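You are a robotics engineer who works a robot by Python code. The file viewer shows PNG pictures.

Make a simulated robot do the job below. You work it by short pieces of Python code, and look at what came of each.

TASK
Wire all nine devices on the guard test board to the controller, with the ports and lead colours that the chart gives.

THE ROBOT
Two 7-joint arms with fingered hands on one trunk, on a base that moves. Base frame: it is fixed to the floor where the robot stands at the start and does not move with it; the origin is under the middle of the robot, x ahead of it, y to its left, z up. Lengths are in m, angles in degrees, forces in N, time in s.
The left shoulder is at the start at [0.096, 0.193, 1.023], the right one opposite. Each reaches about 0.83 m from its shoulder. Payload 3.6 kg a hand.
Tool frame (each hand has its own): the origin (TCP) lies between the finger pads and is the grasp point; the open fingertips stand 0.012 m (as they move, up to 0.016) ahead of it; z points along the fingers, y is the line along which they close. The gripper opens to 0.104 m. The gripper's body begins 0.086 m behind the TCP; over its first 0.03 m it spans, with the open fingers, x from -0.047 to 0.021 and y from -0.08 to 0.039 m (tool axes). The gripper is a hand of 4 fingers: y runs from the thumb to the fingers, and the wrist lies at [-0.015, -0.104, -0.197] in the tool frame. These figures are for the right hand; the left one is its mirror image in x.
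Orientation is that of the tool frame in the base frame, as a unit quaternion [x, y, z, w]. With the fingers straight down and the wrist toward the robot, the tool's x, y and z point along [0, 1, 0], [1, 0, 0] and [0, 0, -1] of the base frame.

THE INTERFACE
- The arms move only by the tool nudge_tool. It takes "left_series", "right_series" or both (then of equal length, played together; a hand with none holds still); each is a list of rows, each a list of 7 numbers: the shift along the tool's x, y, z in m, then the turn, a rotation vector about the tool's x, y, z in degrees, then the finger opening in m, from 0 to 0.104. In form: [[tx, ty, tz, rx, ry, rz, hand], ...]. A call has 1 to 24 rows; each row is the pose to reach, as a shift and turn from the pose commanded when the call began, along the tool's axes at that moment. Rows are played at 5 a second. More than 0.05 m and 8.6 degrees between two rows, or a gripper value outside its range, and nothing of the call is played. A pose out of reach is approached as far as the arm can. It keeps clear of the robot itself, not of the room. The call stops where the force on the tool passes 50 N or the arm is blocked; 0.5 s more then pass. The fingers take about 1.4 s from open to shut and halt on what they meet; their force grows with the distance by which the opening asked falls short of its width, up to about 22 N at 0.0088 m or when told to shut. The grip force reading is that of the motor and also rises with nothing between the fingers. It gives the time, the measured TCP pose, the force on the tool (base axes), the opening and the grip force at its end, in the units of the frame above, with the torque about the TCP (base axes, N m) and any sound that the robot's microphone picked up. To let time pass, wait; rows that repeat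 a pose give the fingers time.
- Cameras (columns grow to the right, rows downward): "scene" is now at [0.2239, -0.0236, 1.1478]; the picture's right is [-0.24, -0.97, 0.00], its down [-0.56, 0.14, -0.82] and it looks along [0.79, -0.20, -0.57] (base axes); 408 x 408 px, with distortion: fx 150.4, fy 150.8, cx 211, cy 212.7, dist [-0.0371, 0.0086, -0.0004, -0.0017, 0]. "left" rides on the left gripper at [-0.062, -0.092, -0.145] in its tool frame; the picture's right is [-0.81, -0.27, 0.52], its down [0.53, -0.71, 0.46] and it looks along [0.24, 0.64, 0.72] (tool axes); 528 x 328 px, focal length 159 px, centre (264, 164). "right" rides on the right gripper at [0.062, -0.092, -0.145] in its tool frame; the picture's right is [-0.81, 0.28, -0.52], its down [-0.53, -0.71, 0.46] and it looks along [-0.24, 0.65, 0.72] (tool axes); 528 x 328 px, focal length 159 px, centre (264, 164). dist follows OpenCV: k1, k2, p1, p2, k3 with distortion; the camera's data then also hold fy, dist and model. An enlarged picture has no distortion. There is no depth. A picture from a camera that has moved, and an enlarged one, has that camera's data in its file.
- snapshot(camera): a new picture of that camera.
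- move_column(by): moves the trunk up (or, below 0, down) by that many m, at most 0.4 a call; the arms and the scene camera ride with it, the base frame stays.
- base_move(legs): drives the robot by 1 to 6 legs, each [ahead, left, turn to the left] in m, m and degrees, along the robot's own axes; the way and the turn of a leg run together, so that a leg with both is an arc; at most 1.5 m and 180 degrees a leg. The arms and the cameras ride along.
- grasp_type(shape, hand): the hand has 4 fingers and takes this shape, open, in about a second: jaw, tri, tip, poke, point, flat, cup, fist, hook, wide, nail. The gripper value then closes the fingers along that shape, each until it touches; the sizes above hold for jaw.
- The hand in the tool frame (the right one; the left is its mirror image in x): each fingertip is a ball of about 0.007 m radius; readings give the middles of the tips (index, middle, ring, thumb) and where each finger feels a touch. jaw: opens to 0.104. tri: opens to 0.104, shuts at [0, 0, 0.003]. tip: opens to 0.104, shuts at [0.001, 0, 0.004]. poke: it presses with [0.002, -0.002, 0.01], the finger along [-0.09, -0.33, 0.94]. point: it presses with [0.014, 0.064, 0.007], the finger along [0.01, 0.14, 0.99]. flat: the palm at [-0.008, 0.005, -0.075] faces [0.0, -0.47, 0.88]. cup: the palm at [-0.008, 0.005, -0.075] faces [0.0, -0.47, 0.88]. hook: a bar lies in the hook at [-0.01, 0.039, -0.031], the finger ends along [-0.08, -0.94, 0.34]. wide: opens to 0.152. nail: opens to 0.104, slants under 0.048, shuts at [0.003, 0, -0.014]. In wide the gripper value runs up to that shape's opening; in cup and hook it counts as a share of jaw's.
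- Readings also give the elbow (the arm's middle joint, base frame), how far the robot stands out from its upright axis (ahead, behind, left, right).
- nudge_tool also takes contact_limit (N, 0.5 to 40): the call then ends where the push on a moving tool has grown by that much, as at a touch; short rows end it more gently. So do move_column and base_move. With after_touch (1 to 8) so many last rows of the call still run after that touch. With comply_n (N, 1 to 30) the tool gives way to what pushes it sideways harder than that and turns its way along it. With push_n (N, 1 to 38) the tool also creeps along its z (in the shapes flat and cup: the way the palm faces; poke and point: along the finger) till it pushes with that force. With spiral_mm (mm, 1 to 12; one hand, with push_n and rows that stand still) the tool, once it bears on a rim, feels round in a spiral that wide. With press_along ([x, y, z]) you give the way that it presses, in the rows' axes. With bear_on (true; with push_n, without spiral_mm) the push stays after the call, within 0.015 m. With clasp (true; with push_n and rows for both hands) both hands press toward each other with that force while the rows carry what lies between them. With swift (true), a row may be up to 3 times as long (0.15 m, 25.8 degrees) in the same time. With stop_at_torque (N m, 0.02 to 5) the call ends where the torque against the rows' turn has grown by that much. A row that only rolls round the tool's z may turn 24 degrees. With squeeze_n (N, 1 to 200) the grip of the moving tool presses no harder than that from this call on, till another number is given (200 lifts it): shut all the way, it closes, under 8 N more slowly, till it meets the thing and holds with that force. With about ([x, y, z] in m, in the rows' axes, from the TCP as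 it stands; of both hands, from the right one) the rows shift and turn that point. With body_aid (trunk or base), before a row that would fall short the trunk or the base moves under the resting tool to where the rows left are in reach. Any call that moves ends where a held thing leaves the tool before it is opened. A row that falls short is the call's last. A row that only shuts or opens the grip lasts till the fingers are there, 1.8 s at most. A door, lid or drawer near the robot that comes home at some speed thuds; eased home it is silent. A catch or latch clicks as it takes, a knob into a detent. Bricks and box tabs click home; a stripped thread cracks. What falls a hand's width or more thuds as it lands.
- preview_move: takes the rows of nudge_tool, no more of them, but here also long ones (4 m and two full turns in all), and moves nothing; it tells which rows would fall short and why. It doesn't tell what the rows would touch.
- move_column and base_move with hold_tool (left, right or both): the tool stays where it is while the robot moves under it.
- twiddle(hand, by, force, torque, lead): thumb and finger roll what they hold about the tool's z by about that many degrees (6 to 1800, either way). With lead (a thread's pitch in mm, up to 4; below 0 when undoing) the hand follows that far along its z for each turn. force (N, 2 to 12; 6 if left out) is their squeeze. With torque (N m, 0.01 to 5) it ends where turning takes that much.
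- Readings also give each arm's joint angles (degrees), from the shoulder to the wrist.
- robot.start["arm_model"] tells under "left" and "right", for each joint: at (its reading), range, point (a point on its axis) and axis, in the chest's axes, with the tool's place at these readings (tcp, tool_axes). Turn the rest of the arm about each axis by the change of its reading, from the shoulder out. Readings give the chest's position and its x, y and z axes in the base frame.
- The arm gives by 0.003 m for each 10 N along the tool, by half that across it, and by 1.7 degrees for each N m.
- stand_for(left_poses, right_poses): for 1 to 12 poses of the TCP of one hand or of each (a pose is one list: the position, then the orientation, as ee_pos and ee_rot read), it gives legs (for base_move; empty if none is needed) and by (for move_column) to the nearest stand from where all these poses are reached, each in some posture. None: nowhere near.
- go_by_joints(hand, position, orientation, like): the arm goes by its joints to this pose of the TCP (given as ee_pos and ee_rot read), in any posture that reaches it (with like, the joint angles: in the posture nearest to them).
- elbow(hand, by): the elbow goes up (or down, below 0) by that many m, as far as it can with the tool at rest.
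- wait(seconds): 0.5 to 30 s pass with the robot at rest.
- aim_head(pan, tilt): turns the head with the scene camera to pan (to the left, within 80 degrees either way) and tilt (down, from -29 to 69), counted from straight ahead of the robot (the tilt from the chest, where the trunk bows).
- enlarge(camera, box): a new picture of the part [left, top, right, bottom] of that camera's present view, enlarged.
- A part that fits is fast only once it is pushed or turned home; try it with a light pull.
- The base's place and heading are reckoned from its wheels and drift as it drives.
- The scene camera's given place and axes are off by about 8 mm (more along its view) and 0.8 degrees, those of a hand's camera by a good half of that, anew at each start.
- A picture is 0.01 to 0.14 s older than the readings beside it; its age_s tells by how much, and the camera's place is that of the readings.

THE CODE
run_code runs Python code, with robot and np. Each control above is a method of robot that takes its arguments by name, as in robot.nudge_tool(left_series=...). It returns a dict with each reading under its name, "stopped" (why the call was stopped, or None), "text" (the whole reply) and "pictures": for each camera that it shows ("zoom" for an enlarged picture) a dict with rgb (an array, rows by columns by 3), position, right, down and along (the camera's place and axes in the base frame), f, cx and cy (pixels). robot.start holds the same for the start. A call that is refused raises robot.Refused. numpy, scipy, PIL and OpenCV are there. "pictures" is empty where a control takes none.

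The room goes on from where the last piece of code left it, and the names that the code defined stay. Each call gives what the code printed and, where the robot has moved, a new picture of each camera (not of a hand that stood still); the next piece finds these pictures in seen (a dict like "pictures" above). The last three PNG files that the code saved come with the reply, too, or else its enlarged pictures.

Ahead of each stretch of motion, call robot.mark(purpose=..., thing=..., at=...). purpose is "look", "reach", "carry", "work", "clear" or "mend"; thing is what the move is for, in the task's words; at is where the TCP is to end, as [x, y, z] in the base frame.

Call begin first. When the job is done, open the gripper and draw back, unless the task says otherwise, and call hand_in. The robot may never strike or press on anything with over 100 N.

Request:
begin()

```text
The code runs in /workdir/runs/start0.
clock: 0.0
left_ee_pos: [0.526, 0.2397, 1.0106]
left_ee_rot: [0.707, 0.707, 0.001, 0.0]
left_contact_force: [0.3, 0.7, 0.7]
left_wrist_torque: [-0.02, 0.0, 0.02]
left_finger_gap: 0.1038
left_grasp_force: 0.2
left_shape: jaw
left_fingertips: [[-0.006, 0.0579, 0.0032], [0.0107, 0.0588, 0.0036], [0.0271, 0.0601, 0.0006], [0.0003, -0.0592, 0.0026]]
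left_joint angles: [111.7, 47.7, -30.5, 113.4, 64.2, -115.2, 42.1]
left_elbow: [0.3173, 0.4117, 0.9889]
right_ee_pos: [0.4232, -0.1591, 0.9667]
right_ee_rot: [0.707, 0.707, 0.0, 0.0]
right_contact_force: [-0.4, -0.1, 0.5]
right_wrist_torque: [0.01, -0.02, 0.01]
right_finger_gap: 0.1037
right_grasp_force: 0.1
right_shape: jaw
right_fingertips: [[0.0061, 0.0575, 0.0032], [-0.011, 0.0594, 0.0044], [-0.0281, 0.059, 0.0009], [0.0001, -0.0599, 0.0015]]
right_joint angles: [118.2, 50.5, -43.6, 139.1, -102.9, 115.2, -105.8]
right_elbow: [0.3101, -0.4198, 1.011]
trunk travel left (down, up): [-0.25, 0.286]
robot x, y, heading: [-0.003, 0.0023, 0.1]
stands out: [0.601, 0.292, 0.492, 0.495]
chest position: [0.0804, 0.0004, 1.0354]
chest axes: [[0.8012, 0.0, -0.5984], [0.0, 1.0, 0.0], [0.5984, 0.0, 0.8012]]
head pan, tilt: [-14.1, 35.0]
at 0 s; pictures: scene, right, left
```

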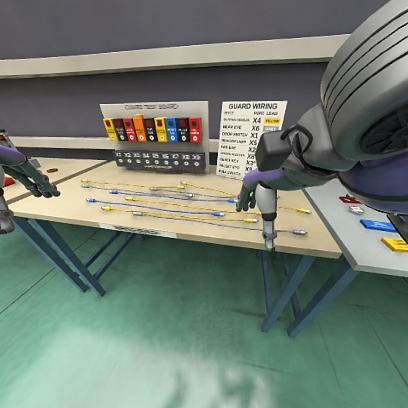

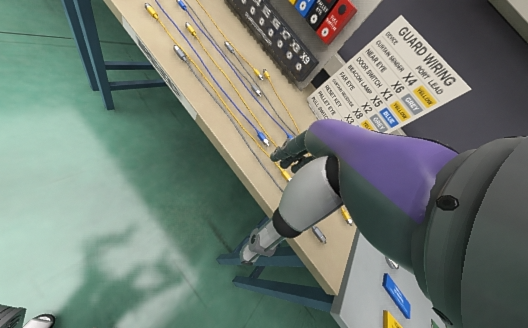

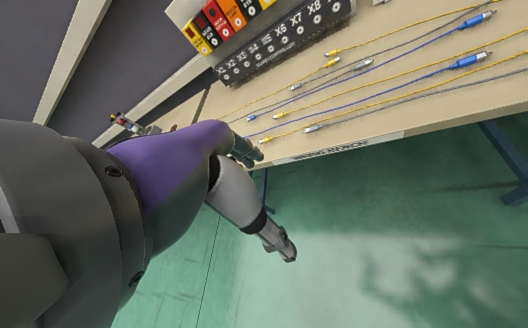

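```python
import numpy as np, cv2
from PIL import Image
print(robot.start.keys())
for k,v in robot.start['pictures'].items():
    print(k,{a:b for a,b in v.items() if a!='rgb'})
print(robot.start['arm_model'])
r=robot.enlarge(camera='scene',box=[90,90,220,190])
print(r['text'])
print({a:b for a,b in r['pictures']['zoom'].items() if a!='rgb'}, r['pictures']['zoom']['rgb'].shape)
r=robot.enlarge(camera='scene',box=[205,90,305,190])
r=robot.enlarge(camera='scene',box=[60,150,320,260])
```

```text
dict_keys(['stopped', 'text', 'clock', 'left_ee_pos', 'left_ee_rot', 'left_contact_force', 'left_wrist_torque', 'left_finger_gap', 'left_grasp_force', 'left_shape', 'left_fingertips', 'left_joint angles', 'left_elbow', 'right_ee_pos', 'right_ee_rot', 'right_contact_force', 'right_wrist_torque', 'right_finger_gap', 'right_grasp_force', 'right_shape', 'right_fingertips', 'right_joint angles', 'right_elbow', 'trunk travel left (down, up)', 'robot x, y, heading', 'stands out', 'chest position', 'chest axes', 'head pan, tilt', 'pictures', 'arm_model'])
scene {'position': array([ 0.2239, -0.0236,  1.1478]), 'right': array([-0.2436, -0.9699,  0.    ]), 'down': array([-0.5563,  0.1397, -0.8192]), 'along': array([ 0.7945, -0.1996, -0.5735]), 'f': 150.4, 'cx': 211.0, 'cy': 212.7, 'fy': 150.8, 'dist': array([-0.0371,  0.0086, -0.0004, -0.0017,  0.    ]), 'model': 'radial', 'age_s': 0.043}
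right {'position': array([ 0.3327, -0.0979,  1.1128]), 'right': array([ 0.2736, -0.8096,  0.5192]), 'down': array([-0.7129, -0.5331, -0.4556]), 'along': array([ 0.6457, -0.2455, -0.723 ]), 'f': 158.9, 'cx': 264.0, 'cy': 164.0, 'age_s': 0.05}
left {'position': array([0.4319, 0.1774, 1.1542]), 'right': array([-0.2751, -0.8099, -0.5181]), 'down': array([-0.7124,  0.5336, -0.4557]), 'along': array([ 0.6455,  0.2437, -0.7238]), 'f': 158.9, 'cx': 264.0, 'cy': 164.0, 'age_s': 0.043}
{'left': {'at': [111.67, 47.71, -30.48, 113.42, 64.17, -115.17, 42.15], 'range': [[-66.0, 170.0], [-23.0, 147.0], [-147.0, 147.0], [2.0, 144.0], [-164.0, 164.0], [-115.0, 115.0], [-172.0, 172.0]], 'point': [[0.02, 0.1246, 0.0], [0.02, 0.1926, 0.0], [0.0785, 0.2618, 0.0233], [0.216, 0.4135, 0.1049], [0.2128, 0.3733, 0.1928], [0.1696, 0.2544, 0.3423], [0.2224, 0.2544, 0.3269]], 'axis': [[0.0, -1.0, 0.0], [-0.3693, 0.0, 0.9293], [-0.6253, -0.7398, -0.2485], [0.7798, -0.5799, -0.236], [0.2205, 0.6072, -0.7633], [-0.1876, -0.7416, -0.6441], [-0.9601, -0.0001, 0.2797]], 'slides': [False, False, False, False, False, False, False], 'tcp': [0.3713, 0.2394, 0.2468], 'tool_axes': [[-0.0001, 1.0, -0.0001], [0.8012, 0.0002, 0.5984], [0.5984, -0.0001, -0.8012]]}, 'right': {'at': [118.15, 50.52, -43.64, 139.1, -102.94, 115.16, -105.81], 'range': [[-66.0, 170.0], [-23.0, 147.0], [-147.0, 147.0], [2.0, 144.0], [-164.0, 164.0], [-115.0, 115.0], [-172.0, 172.0]], 'point': [[0.02, -0.1246, 0.0], [0.02, -0.1926, 0.0], [0.0725, -0.2649, 0.0281], [0.1987, -0.4206, 0.1195], [0.1809, -0.3454, 0.1776], [0.1143, -0.1749, 0.2473], [0.1671, -0.1749, 0.2319]], 'axis': [[0.0, -1.0, 0.0], [0.4718, 0.0, -0.8817], [0.5606, -0.7718, 0.3], [-0.8181, -0.4601, 0.345], [-0.3398, 0.8707, 0.3555], [-0.269, 0.2723, -0.9239], [0.9602, 0.0006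, -0.2794]], 'slides': [False, False, False, False, False, False, False], 'tcp': [0.316, -0.1598, 0.1518], 'tool_axes': [[-0.0006, 1.0, 0.0], [0.801, 0.0005, 0.5987], [0.5987, 0.0003, -0.801]]}}
3.05 times; it has an f, cx and cy of its own
{'position': array([ 0.2239, -0.0236,  1.1478]), 'right': array([-0.2436, -0.9699,  0.    ]), 'down': array([-0.5563,  0.1397, -0.8192]), 'along': array([ 0.7945, -0.1996, -0.5735]), 'f': 458.2, 'cx': 379.4, 'cy': 430.8, 'age_s': 0.043} (408, 408, 3)
at 0 s; pictures: 002_zoom.png, 003_zoom.png, 004_zoom.png
```

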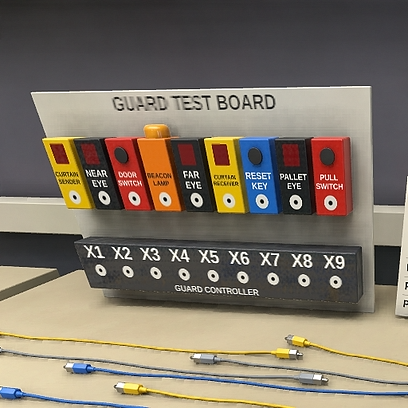

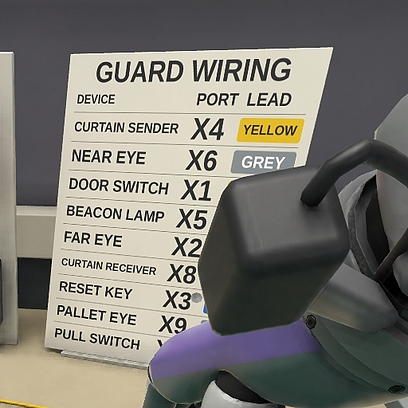

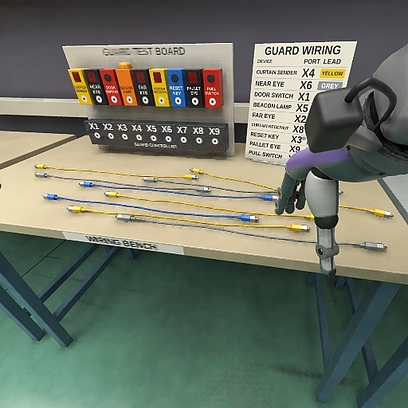

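```python
r=robot.enlarge(camera='right',box=[320,0,490,150])
r=robot.enlarge(camera='scene',box=[65,160,175,240])
r=robot.enlarge(camera='scene',box=[165,160,325,250])
```

```text
at 0 s; pictures: 005_zoom.png, 006_zoom.png, 007_zoom.png
```

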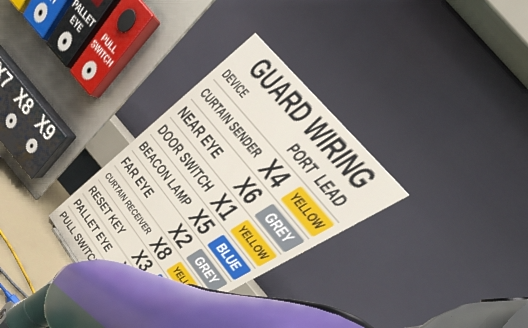

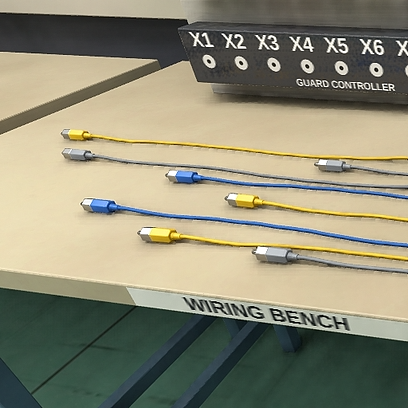

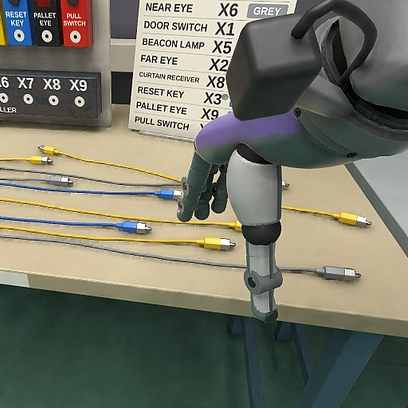

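```python
r=robot.enlarge(camera='left',box=[420,0,520,80])
r=robot.enlarge(camera='left',box=[230,40,390,160])
r=robot.enlarge(camera='left',box=[180,0,360,100])
```

```text
at 0 s; pictures: 008_zoom.png, 009_zoom.png, 010_zoom.png
```

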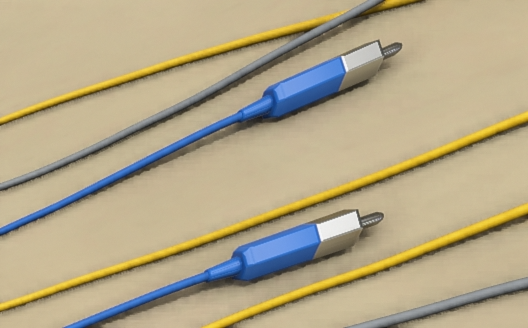

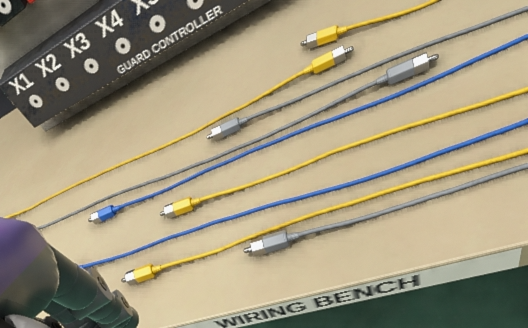

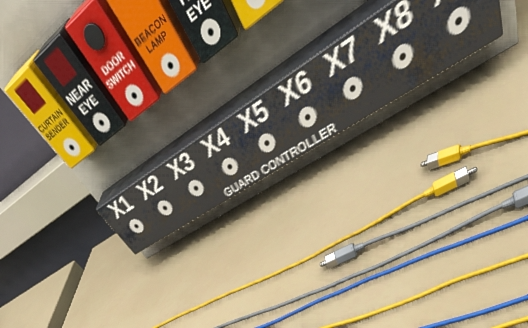

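```python
from scipy.spatial.transform import Rotation as Rot
import pickle, os
def zoom(cam,box):
    return robot.enlarge(camera=cam,box=box)['pictures']['zoom']
def ray(p,u,v):
    if 'dist' in p and p.get('dist') is not None:
        K=np.array([[p['f'],0,p['cx']],[0,p.get('fy',p['f']),p['cy']],[0,0,1]])
        x,y=cv2.undistortPoints(np.array([[[u,v]]],float),K,np.array(p['dist']))[0,0]
    else:
        x=(u-p['cx'])/p['f'];y=(v-p['cy'])/p.get('fy',p['f'])
    d=p['along']+x*p['right']+y*p['down']
    return np.array(p['position']),d/np.linalg.norm(d)
def proj(p,P):
    P=np.atleast_2d(P)-p['position']
    c=np.stack([P@p['right'],P@p['down'],P@p['along']],1)
    if 'dist' in p and p.get('dist') is not None:
        K=np.array([[p['f'],0,p['cx']],[0,p.get('fy',p['f']),p['cy']],[0,0,1]])
        return cv2.projectPoints(c,np.zeros(3),np.zeros(3),K,np.array(p['dist']))[0][:,0]
    return np.stack([p['cx']+p['f']*c[:,0]/c[:,2],p['cy']+p['f']*c[:,1]/c[:,2]],1)
def tri(*rays):
    A=np.zeros((3,3));b=np.zeros(3)
    for o,d in rays:
        M=np.eye(3)-np.outer(d,d);A+=M;b+=M@o
    P=np.linalg.solve(A,b)
    return P,[float(np.linalg.norm(np.cross(P-o,d))) for o,d in rays]
def onz(r,z):
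    o,d=r;return o+d*(z-o[2])/d[2]
def save(name,img,s=1):
    if s!=1: img=cv2.resize(img,None,fx=s,fy=s,interpolation=cv2.INTER_CUBIC)
    Image.fromarray(img).save(name)
np.set_printoptions(precision=4,suppress=True,linewidth=160)
zS=zoom('scene',[98,105,210,180]); zL=zoom('left',[180,0,360,100]); zR=zoom('right',[220,0,370,100])
save('a.png',zS['rgb'],2);save('b.png',zL['rgb'],2);save('c.png',zR['rgb'],2)
```

```text
at 0 s; pictures: a.png, b.png, c.png
```

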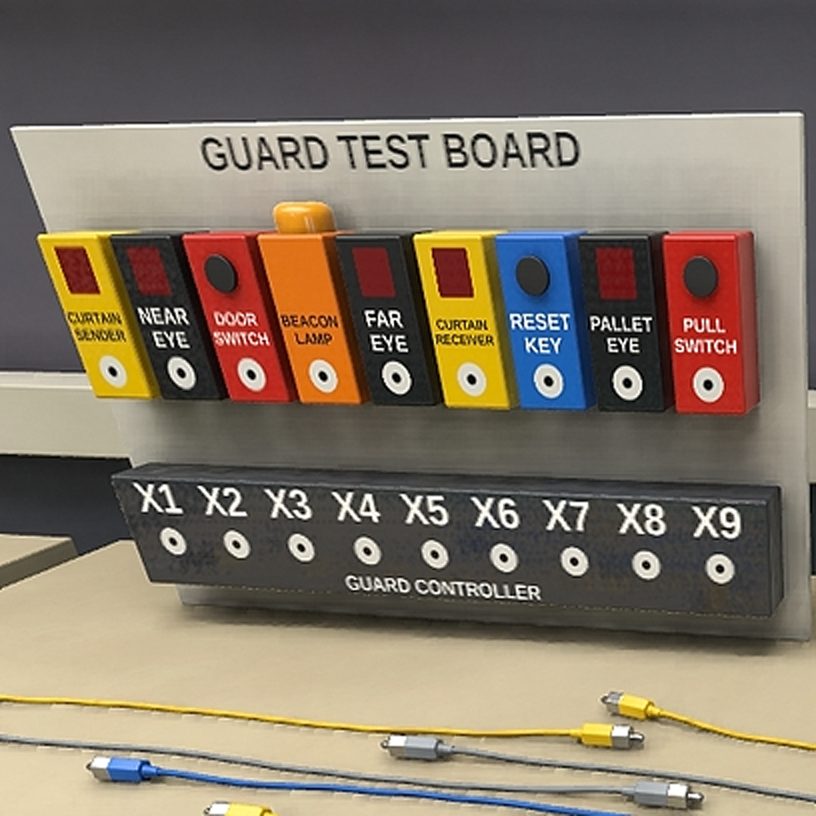

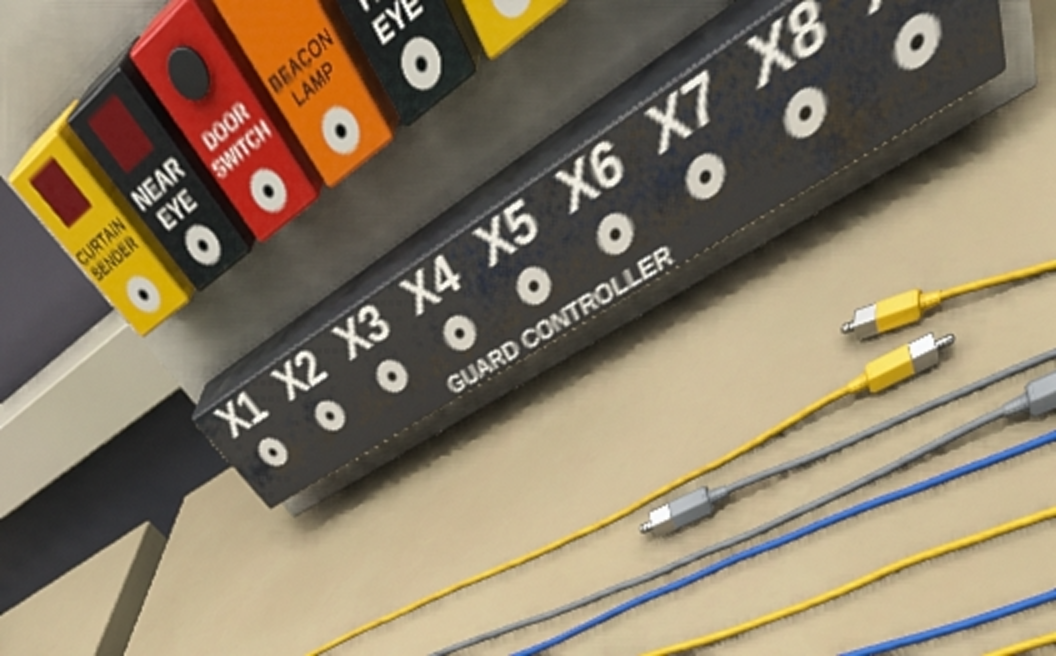

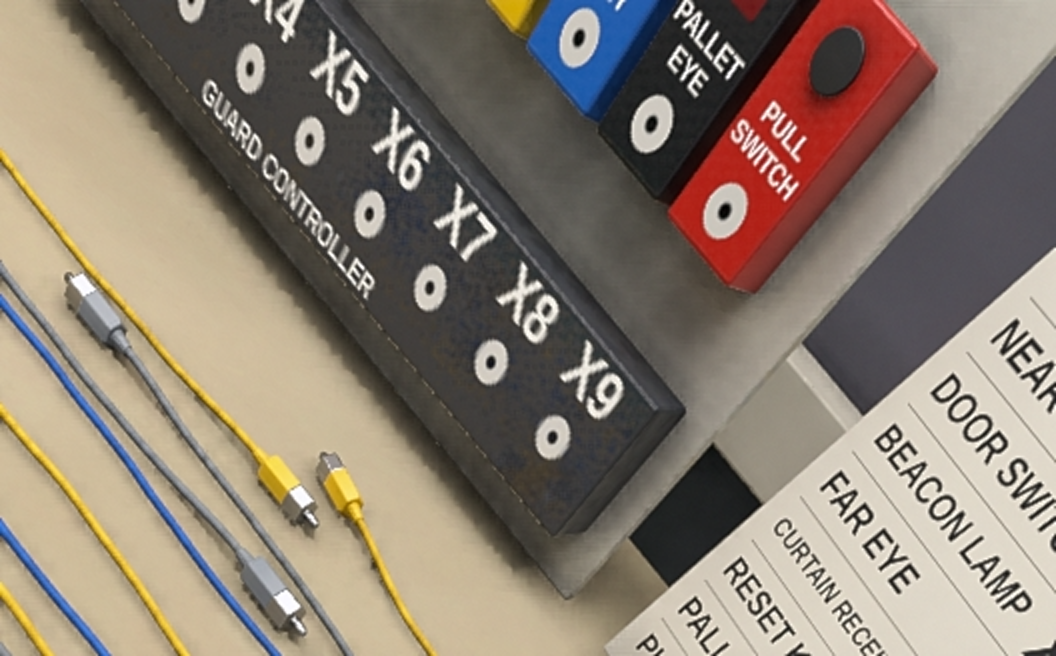

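```python
def ringc(img,u,v,rad=14):
    # refine the centre of a white ring near (u,v)
    S=4
    u0,v0=int(round(u))-rad,int(round(v))-rad
    H,W=img.shape[:2]
    if u0<0 or v0<0 or u0+2*rad+1>W or v0+2*rad+1>H:
        pad=cv2.copyMakeBorder(img,rad*2,rad*2,rad*2,rad*2,cv2.BORDER_CONSTANT,value=0)
        c=pad[v0+2*rad:v0+4*rad+1,u0+2*rad:u0+4*rad+1]
    else: c=img[v0:v0+2*rad+1,u0:u0+2*rad+1]
    c=cv2.resize(c,None,fx=S,fy=S,interpolation=cv2.INTER_CUBIC)
    g=c.min(2).astype(float)
    hi=np.percentile(g,97);lo=np.percentile(g,25)
    m=(g>(hi+lo)/2).astype(np.uint8)
    cs,_=cv2.findContours(m,cv2.RETR_EXTERNAL,cv2.CHAIN_APPROX_NONE)
    best=None
    for k in cs:
        if len(k)<12: continue
        d=cv2.pointPolygonTest(k,((u-u0+.5)*S,(v-v0+.5)*S),True)
        if best is None or d>best[0]: best=(d,k)
    e=cv2.fitEllipse(best[1])
    return np.array([(e[0][0]+.5)/S-.5+u0,(e[0][1]+.5)/S-.5+v0]),np.array(e[1])/S
DEV=['CS','NE','DS','BL','FE','CR','RK','PE','PS']
pS={'CS':(113,372),'NE':(181,373),'DS':(251,374),'BL':(323,376),'FE':(396,378),'CR':(471,379),'RK':(548,381),'PE':(627,382),'PS':(707,384),
'X1':(173,541),'X2':(236,544),'X3':(301,547),'X4':(367,550),'X5':(434,554),'X6':(503,557),'X7':(574,561),'X8':(646,565),'X9':(719,568)}
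pL={'CS':(143,294),'NE':(202,245),'DS':(267,190),'BL':(341,131),'FE':(421,63),'X1':(272,451),'X2':(329,415),'X3':(392,376),'X4':(459,333),'X5':(534,285),'X6':(615,233),'X7':(705,176),'X8':(805,112),'X9':(917,41)}
pR={'RK':(578,38),'PE':(651,124),'PS':(724,211),'X4':(250,68),'X5':(309,140),'X6':(370,214),'X7':(430,287),'X8':(491,362),'X9':(552,437)}
obs0=[]
SOCK0={}
for k in pS:
    rs=[]
    for nm,z,pp in (('S',zS,pS),('L',zL,pL),('R',zR,pR)):
        if k in pp:
            c,ax=ringc(z['rgb'],pp[k][0]/2,pp[k][1]/2,rad=18)
            rs.append(ray(z,*c)); obs0.append((nm,k,z,c,ax))
    if len(rs)>1:
        P,e=tri(*rs);SOCK0[k]=P;print(k,P,np.round(e,4), [ (o[0],np.round(o[4].max()*np.linalg.norm(P-o[2]['position'])/o[2]['f'],4)) for o in obs0 if o[1]==k])
```

```text
CS [1.2468 0.2847 1.0216] [0.0018 0.0018] [('S', np.float64(0.0352)), ('L', np.float64(0.0355))]
NE [1.2209 0.2303 1.0223] [0.0018 0.0018] [('S', np.float64(0.0339)), ('L', np.float64(0.0361))]
DS [1.1949 0.1761 1.0229] [0.0018 0.0018] [('S', np.float64(0.0326)), ('L', np.float64(0.0369))]
BL [1.1694 0.1221 1.0235] [0.0019 0.0019] [('S', np.float64(0.0315)), ('L', np.float64(0.0385))]
FE [1.1443 0.0682 1.0241] [0.0019 0.0019] [('S', np.float64(0.0301)), ('L', np.float64(0.0408))]
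RK [ 1.1353 -0.0439  1.0249] [0.0085 0.0085] [('S', np.float64(0.0296)), ('R', np.float64(0.0471))]
PE [ 1.1101 -0.1005  1.0248] [0.0081 0.0081] [('S', np.float64(0.0289)), ('R', np.float64(0.0445))]
PS [ 1.0842 -0.1571  1.0247] [0.0078 0.0078] [('S', np.float64(0.0284)), ('R', np.float64(0.0425))]
X1 [1.2513 0.2844 0.8914] [0.0015 0.0015] [('S', np.float64(0.0313)), ('L', np.float64(0.0288))]
X2 [1.2249 0.2297 0.8923] [0.0016 0.0016] [('S', np.float64(0.0303)), ('L', np.float64(0.0286))]
X3 [1.1984 0.1753 0.8933] [0.0016 0.0016] [('S', np.float64(0.0289)), ('L', np.float64(0.0287))]
X4 [1.1829 0.1192 0.896 ] [0.0072 0.0037 0.0107] [('S', np.float64(0.0278)), ('L', np.float64(0.0296)), ('R', np.float64(0.0427))]
X5 [1.1574 0.0645 0.8962] [0.007  0.0033 0.0101] [('S', np.float64(0.027)), ('L', np.float64(0.0311)), ('R', np.float64(0.0399))]
X6 [1.1318 0.0099 0.8965] [0.0068 0.0029 0.0094] [('S', np.float64(0.0261)), ('L', np.float64(0.0337)), ('R', np.float64(0.0376))]
X7 [ 1.1063 -0.0448  0.8967] [0.0066 0.0025 0.0088] [('S', np.float64(0.0255)), ('L', np.float64(0.0373)), ('R', np.float64(0.0354))]
X8 [ 1.0809 -0.0993  0.897 ] [0.0064 0.0022 0.0082] [('S', np.float64(0.0244)), ('L', np.float64(0.0419)), ('R', np.float64(0.0334))]
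X9 [ 1.0553 -0.154   0.8972] [0.0062 0.0018 0.0076] [('S', np.float64(0.0241)), ('L', np.float64(0.0477)), ('R', np.float64(0.0316))]
at 0 s; pictures: none, as the robot has not moved
```

```python
for nm,a,b,c in [('yel right end tip',(645,738),(955,340),(314,527)),('yel left tip',(601,699),(841,329),(325,452)),('grey left tip',(381,745),(640,530),(69,273))]:
    rs=[ray(zS,a[0]/2,a[1]/2),ray(zL,b[0]/2,b[1]/2),ray(zR,c[0]/2,c[1]/2)]
    print(nm,tri(*rs),tri(rs[0],rs[1])[0],tri(rs[1],rs[2])[0])
zA=zoom('scene',[60,165,200,245]);zB=zoom('scene',[190,165,350,265])
save('a.png',zA['rgb'],2);save('b.png',zB['rgb'],2)
zC=zoom('scene',[0,100,408,408]);save('c.png',zC['rgb'],2)
```

```text
yel right end tip (array([ 0.9087, -0.0711,  0.8293]), [0.004603569584360072, 0.0022757016522897988, 0.00680814280177066]) [ 0.9057 -0.0697  0.8273] [ 0.9087 -0.0719  0.8317]
yel left tip (array([ 0.985 , -0.0491,  0.8299]), [0.0068640131726760215, 0.002754535378970077, 0.009282480957298734]) [ 0.9768 -0.0457  0.8294] [ 0.9871 -0.0513  0.832 ]
grey left tip (array([0.9465, 0.1046, 0.83  ]), [0.0073270528649558775, 0.0032535244286847464, 0.010515516236879702]) [0.9431 0.1061 0.8261] [0.9456 0.1031 0.8343]
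at 0 s; pictures: a.png, b.png, c.png
```

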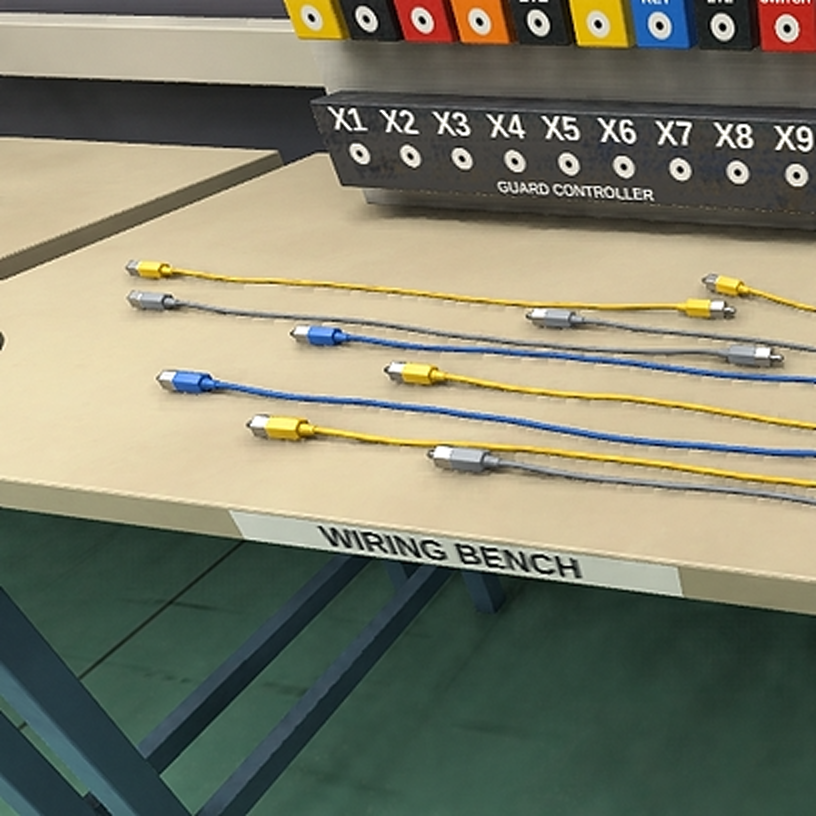

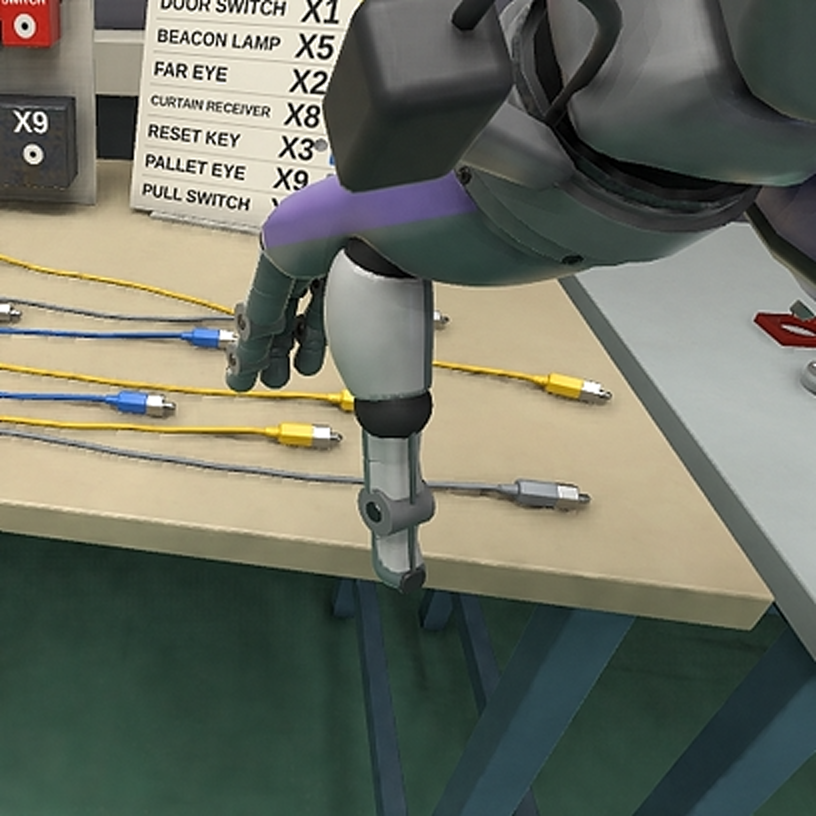

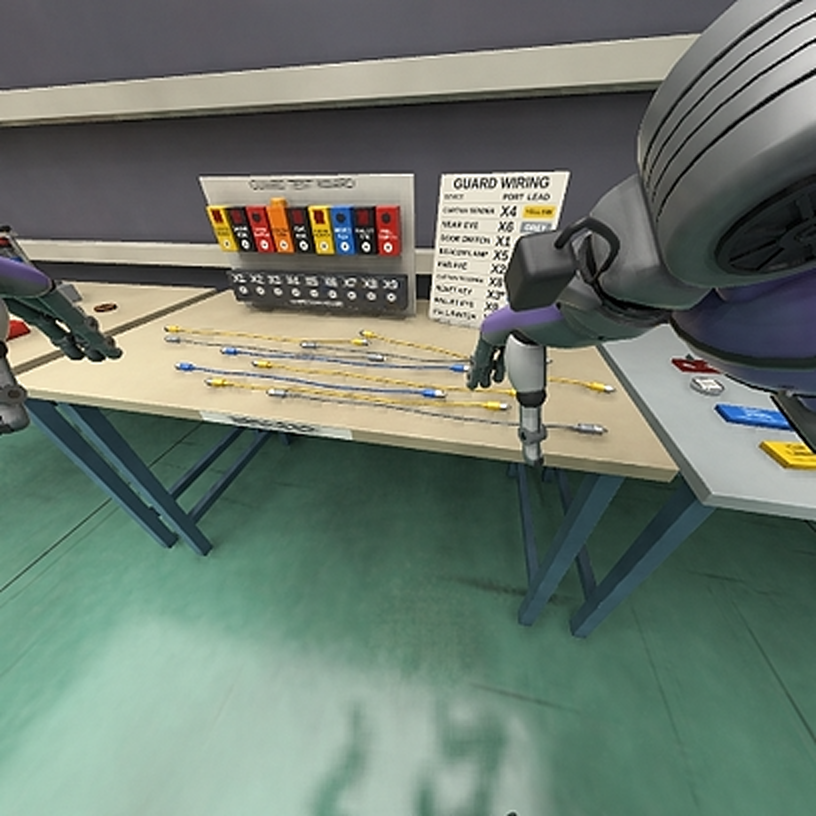

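```python
yaw0=np.radians(-25.4)
Aax=np.array([np.cos(yaw0),np.sin(yaw0),0]);Bax=np.array([-np.sin(yaw0),np.cos(yaw0),0])
O=np.array([1.150,0.066,0])
def ortho(p,z,O,Aax,Bax,arng=(-0.65,0.1),brng=(-0.8,0.6),res=0.00125,grid=True):
    a=np.arange(arng[1],arng[0],-res);b=np.arange(brng[1],brng[0],-res)
    BB,AA=np.meshgrid(b,a)
    P=O+AA[...,None]*Aax+BB[...,None]*Bax+np.array([0,0,z])
    uv=proj(p,P.reshape(-1,3)).reshape(P.shape[:2]+(2,)).astype(np.float32)
    front=((P-p['position'])@p['along'])>0.02
    uv[~front]=-10
    im=cv2.remap(p['rgb'],uv[...,0],uv[...,1],cv2.INTER_CUBIC)
    if grid:
        for x in np.arange(np.ceil(arng[0]*10)/10,arng[1],0.1):
            r=int((arng[1]-x)/res);cv2.line(im,(0,r),(12,r),(255,0,0),1);cv2.putText(im,'%.1f'%x,(14,r+4),0,0.4,(255,0,0),1)
        for y in np.arange(np.ceil(brng[0]*10)/10,brng[1],0.1):
            c=int((brng[1]-y)/res);cv2.line(im,(c,0),(c,12),(255,0,0),1);cv2.putText(im,'%.1f'%y,(c-12,24),0,0.4,(255,0,0),1)
    return im
zD=zoom('scene',[50,150,350,270])
im=ortho(zD,0.825,O,Aax,Bax)
for z in (zA,zB):
    i2=ortho(z,0.825,O,Aax,Bax,grid=False);m=cv2.erode((i2.sum(2)>0).astype(np.uint8),np.ones((5,5)))>0;m[:30]=0;m[:,:50]=0;im[m]=i2[m]
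save('a.png',im)
print('robot in bench frame',(-O)@Aax,(-O)@Bax)
```

```text
robot in bench frame -1.0105258679881883 -0.5528955327425955
at 0 s; pictures: a.png
```

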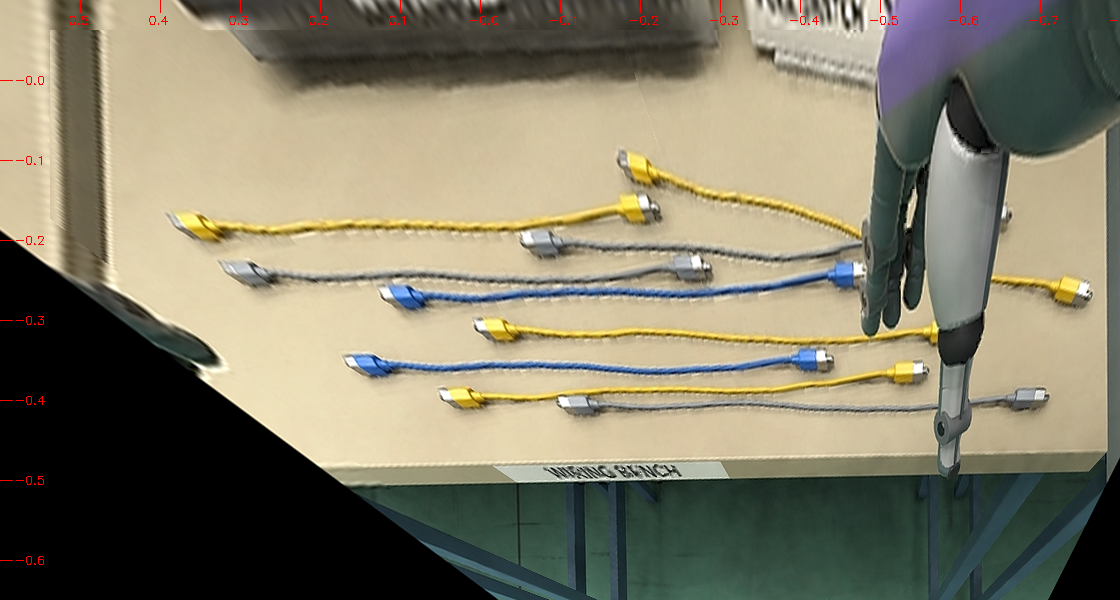

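```python
AM=robot.start['arm_model']
from scipy.optimize import least_squares
def rotm(ax,ang):
    ax=np.asarray(ax,float);ax=ax/np.linalg.norm(ax)
    K=np.array([[0,-ax[2],ax[1]],[ax[2],0,-ax[0]],[-ax[1],ax[0],0]])
    return np.eye(3)+np.sin(ang)*K+(1-np.cos(ang))*K@K
ARM={h:dict(at=np.array(AM[h]['at']),rng=np.array(AM[h]['range']),pt=np.array(AM[h]['point']),ax=np.array(AM[h]['axis']),tcp=np.array(AM[h]['tcp']),R=np.array(AM[h]['tool_axes']).T) for h in AM}
def fk(h,q,full=False):
    m=ARM[h];R=np.eye(3);t=np.zeros(3);pts=[];axs=[]
    for i in range(7):
        pts.append(R@m['pt'][i]+t);axs.append(R@m['ax'][i])
        Ri=rotm(m['ax'][i],np.radians(q[i]-m['at'][i]))
        t=R@(m['pt'][i]-Ri@m['pt'][i])+t;R=R@Ri
    if full: return R@m['tcp']+t,R@m['R'],np.array(pts),np.array(axs)
    return R@m['tcp']+t,R@m['R']
def ik(h,p,R,q0,iters=60,w=0.3,center=0.0):
    m=ARM[h];q=np.array(q0,float);lo,hi=m['rng'][:,0],m['rng'][:,1]
    for it in range(iters):
        pp,RR,pts,axs=fk(h,q,True)
        e=np.r_[p-pp,w*Rot.from_matrix(R@RR.T).as_rotvec()]
        J=np.r_[np.cross(axs,pp-pts).T,w*axs.T]
        free=np.ones(7,bool)
        for _ in range(3):
            Jf=J*free
            Ji=Jf.T@np.linalg.inv(Jf@Jf.T+1e-4*np.eye(6))
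            dq=Ji@e
            if center and it<iters-8:
                s=(q-(lo+hi)/2)/((hi-lo)/2)
                dq+=(np.diag(free*1.0)-Ji@Jf)@(-center*s**5*free)
            bad=((q>=hi-1e-6)&(dq>0))|((q<=lo+1e-6)&(dq<0))
            if not bad.any(): break
            free&=~bad
        dq=np.degrees(dq);dq*=min(1,20/max(1e-9,np.abs(dq).max()))
        q=np.clip(q+dq,lo,hi)
        if np.linalg.norm(e)<2e-4 and not center: break
    pp,RR=fk(h,q)
    return q,np.linalg.norm(p-pp),np.degrees(Rot.from_matrix(R@RR.T).magnitude())
for h in ARM:
    print(h,np.linalg.norm(np.diff(ARM[h]['pt'],axis=0),axis=1), ARM[h]['R'].T@(ARM[h]['pt'][5]-ARM[h]['tcp']),ARM[h]['R'].T@ARM[h]['ax'][6], np.linalg.norm(ARM[h]['pt'][3]-ARM[h]['pt'][1]),np.linalg.norm(ARM[h]['pt'][5]-ARM[h]['pt'][3]))
def gripR(h,pdir,lean,style,roll=0):
    # pdir: plug tip direction. style 'ring': ring-finger side toward the tip; 'index': index side toward the tip
    p=np.array(pdir,float);p/=np.linalg.norm(p);up=np.array([0,0,1.]);up=up-p*(p@up);up/=np.linalg.norm(up)
    th=np.radians(lean);z=-np.cos(th)*up+np.sin(th)*p;f=np.cos(th)*p+np.sin(th)*up
    s=(1 if h=='right' else -1)*(1 if style=='index' else -1)
    x=s*f;y=np.cross(z,x)
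    return rotm(p,np.radians(roll))@np.stack([x,y,z],1)
import time
def best_ik(h,P,R,chest,Rc,n=8,seed=0):
    rs=np.random.RandomState(seed);m=ARM[h];out=[]
    for i in range(n):
        q0=m['at'] if i==0 else np.r_[60,40,-20,90,0,0,0]+rs.randn(7)*np.array([30,20,40,20,80,60,80])
        q,ep,er=ik(h,Rc.T@(P-chest),Rc.T@R,np.clip(q0,m['rng'][:,0],m['rng'][:,1]),iters=40,center=0.5)
        if ep<0.002 and er<1: out.append((min((q-m['rng'][:,0]).min(),(m['rng'][:,1]-q).min()),q))
    out.sort(key=lambda t:-t[0]);return out
t=time.time()
chest=np.array([-0.68,-0.1,1.2]);Rc=rotm([0,1,0],np.radians(20))
for style in ('ring','index'):
    for nm,P,pd in [('pick',[-0.3,-0.5,0.83],[0,-1,0]) if style=='ring' else ('pick',[-0.3,-0.05,0.83],[0,1,0]),('low',[-0.03,-0.12,0.896],[1,0,0]),('up',[-0.03,-0.12,1.024],[1,0,0])]:
        o=best_ik('right',np.array(P),gripR('right',pd,40,style),chest,Rc)
        print(style,nm,[(round(a),np.round(b)) for a,b in o[:1]+o[-1:]])
print(time.time()-t)
```

```text
left [0.068  0.0936 0.2204 0.0967 0.1958 0.055 ] [ 0.015  -0.1045 -0.1972] [-0.     -0.6019 -0.7986] 0.31339562855917436 0.28952466216196504
right [0.068  0.0937 0.2203 0.0967 0.1959 0.055 ] [-0.015  -0.1044 -0.1973] [0.     0.6018 0.7987] 0.3133655054405318 0.2895249384768089
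ring pick [(21, array([ 10.,  35.,  -3., 123., -10., -79.,   5.])), (21, array([ 11.,  16.,   9., 123., -15., -74., -16.]))]
ring low [(46, array([ 101.,   23., -100.,   65.,  -77.,   22.,  108.])), (6, array([ 119.,   13., -141.,   65., -149.,  -11., -149.]))]
ring up [(50, array([110.,  27., -92.,  72., -83.,  36., 118.])), (0, array([ 138.,   12., -147.,   72., -160.,  -17., -126.]))]
index pick [(25, array([ 24.,  17., -35., 119.,  16., -59.,  56.])), (0, array([  24.,   17.,  -35.,  119., -164.,   59., -124.]))]
index low [(11, array([ 101.,  -12., -115.,   38., -129.,   84.,  -14.])), (0, array([ 73., -23., -21.,  38., 132.,  85., -45.]))]
index up [(16, array([ 118.,   -7., -113.,   51., -119.,   92.,  -17.])), (0, array([ 80., -23., -20.,  51., 135.,  99., -59.]))]
3.3640873432159424
at 0 s; pictures: none, as the robot has not moved
```

```python
pr=robot.start['pictures']
print('wheel seen by right cam',onz(ray(pr['right'],42,316),0.05),onz(ray(pr['right'],15,308),0.1))
print('scene bottom',onz(ray(pr['scene'],255,405),0.1),onz(ray(pr['scene'],211,407),0.8),onz(ray(pr['scene'],60,407),0.8))
RB=np.stack([Aax,Bax,[0,0,1]],1)
def b2w(p): return O+RB@np.array(p,float)
def pose(h,P,pd,lean,style): return list(b2w(P))+list(Rot.from_matrix(RB@gripR(h,pd,lean,style)).as_quat())
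for style in ('ring',):
    Lp=[pose('left',P,pd,42,style) for P,pd in [([-0.18,0.36,0.83],[0,1,0]),([-0.24,0.29,0.83],[0,1,0]),([-0.03,0.24,0.896],[1,0,0]),([-0.03,0.0,0.896],[1,0,0]),([-0.355,0.14,0.83],[0,1,0])]]
    r=robot.stand_for(left_poses=Lp);print(r['text'] if isinstance(r,dict) and 'text' in r else r)
    Rp=[pose('right',P,pd,42,style) for P,pd in [([-0.16,-0.2,0.83],[0,-1,0]),([-0.03,0.0,0.896],[1,0,0]),([-0.03,-0.24,0.896],[1,0,0]),([-0.03,0.0,1.024],[1,0,0]),([-0.36,-0.53,0.83],[0,-1,0])]]
    r=robot.stand_for(left_poses=Lp,right_poses=Rp);print(r['text'] if isinstance(r,dict) and 'text' in r else r)
```

```text
wheel seen by right cam [0.0966 0.114  0.05  ] [0.1098 0.1827 0.1   ]
scene bottom [ 0.2106 -0.2206  0.1   ] [ 0.2336 -0.0267  0.8   ] [0.2874 0.1829 0.8   ]
legs: [[0.6, 0.3, 0.0]]
by: 0.1
legs: [[0.6, 0.375, 0.0], [0.0, 0.0, -15.0]]
by: 0.1
at 0 s; pictures: scene
```

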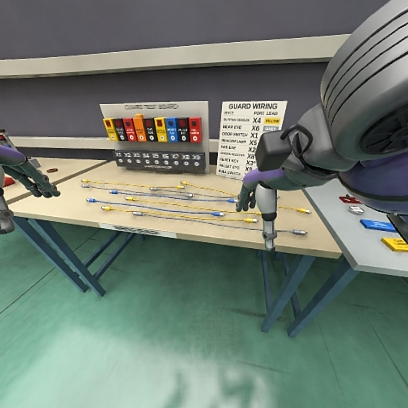

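```python
ST=dict(robot.start)
def upd(r):
    for k,v in r.items():
        if k not in('pictures','text','arm_model'): ST[k]=v
    return r
robot.mark(purpose='reach',thing='leads on the wiring bench',at=[0.526,0.24,1.16])
r=upd(robot.move_column(by=0.15));print(r['text'])
```

```text
clock: 2.4
left_ee_pos: [0.5255, 0.2406, 1.1591]
left_ee_rot: [0.707, 0.707, 0.0, -0.001]
left_contact_force: [-0.8, -0.1, -0.6]
left_wrist_torque: [0.0, 0.02, 0.01]
left_finger_gap: 0.1038
left_grasp_force: 0.0
left_shape: jaw
left_fingertips: [[-0.006, 0.0579, 0.0032], [0.0107, 0.0588, 0.0036], [0.0271, 0.0601, 0.0006], [0.0003, -0.0592, 0.0026]]
left_joint angles: [104.0, 43.8, -30.4, 107.1, 59.7, -115.0, 37.6]
left_elbow: [0.3056, 0.3974, 1.1358]
right_ee_pos: [0.4243, -0.1602, 1.1159]
right_ee_rot: [0.707, 0.707, -0.001, 0.0]
right_contact_force: [-0.4, 0.3, -0.1]
right_wrist_torque: [-0.01, 0.0, -0.03]
right_finger_gap: 0.1035
right_grasp_force: 0.0
right_shape: jaw
right_fingertips: [[0.0061, 0.0575, 0.0032], [-0.011, 0.0594, 0.0044], [-0.0281, 0.059, 0.0009], [0.0001, -0.0599, 0.0015]]
right_joint angles: [111.1, 50.1, -46.7, 133.8, -105.7, 112.6, -110.0]
right_elbow: [0.2856, -0.4166, 1.1581]
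trunk travel left (down, up): [-0.4, 0.136]
robot x, y, heading: [-0.003, 0.0023, 0.1]
stands out: [0.602, 0.26, 0.477, 0.493]
chest position: [0.0531, 0.0, 1.1759]
chest axes: [[0.8811, 0.0, -0.4729], [0.0, 1.0, -0.0001], [0.4729, 0.0001, 0.8811]]
head pan, tilt: [-14.1, 35.0]
at 2 s; pictures: scene, right, left
```

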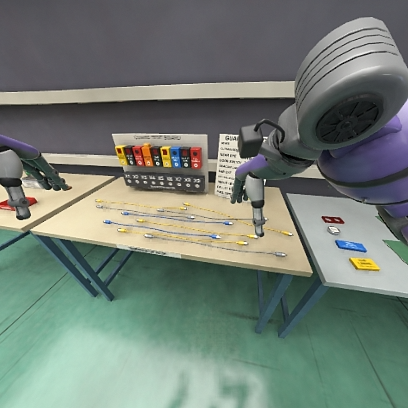

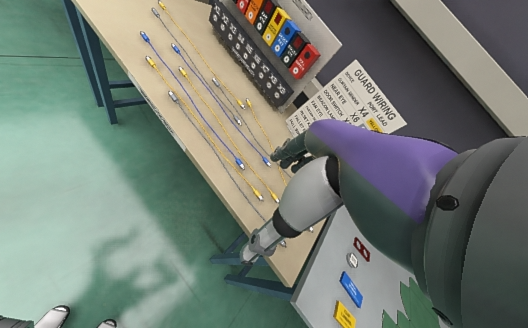

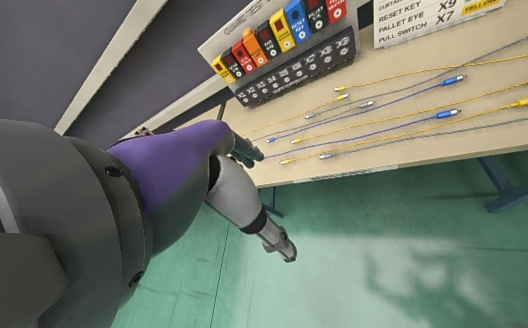

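```python
VIEWS=[]
def keep(cam,z,epoch):
    VIEWS.append(dict(cam=cam,p=z,epoch=epoch,st=dict(ST)));return z
st0=dict(robot.start)
for cam,z in (('scene',zS),('left',zL),('right',zR)): VIEWS.append(dict(cam=cam,p=z,epoch=0,st=st0))
z1=keep('scene',zoom('scene',[110,120,215,210]),0);z2=keep('left',zoom('left',[200,0,370,110]),0);z3=keep('right',zoom('right',[185,0,345,115]),0)
z4=zoom('left',[370,0,528,70])
save('a.png',z4['rgb'],2);save('b.png',z2['rgb'],2);save('c.png',z3['rgb'],2)
```

```text
at 2 s; pictures: a.png, b.png, c.png
```

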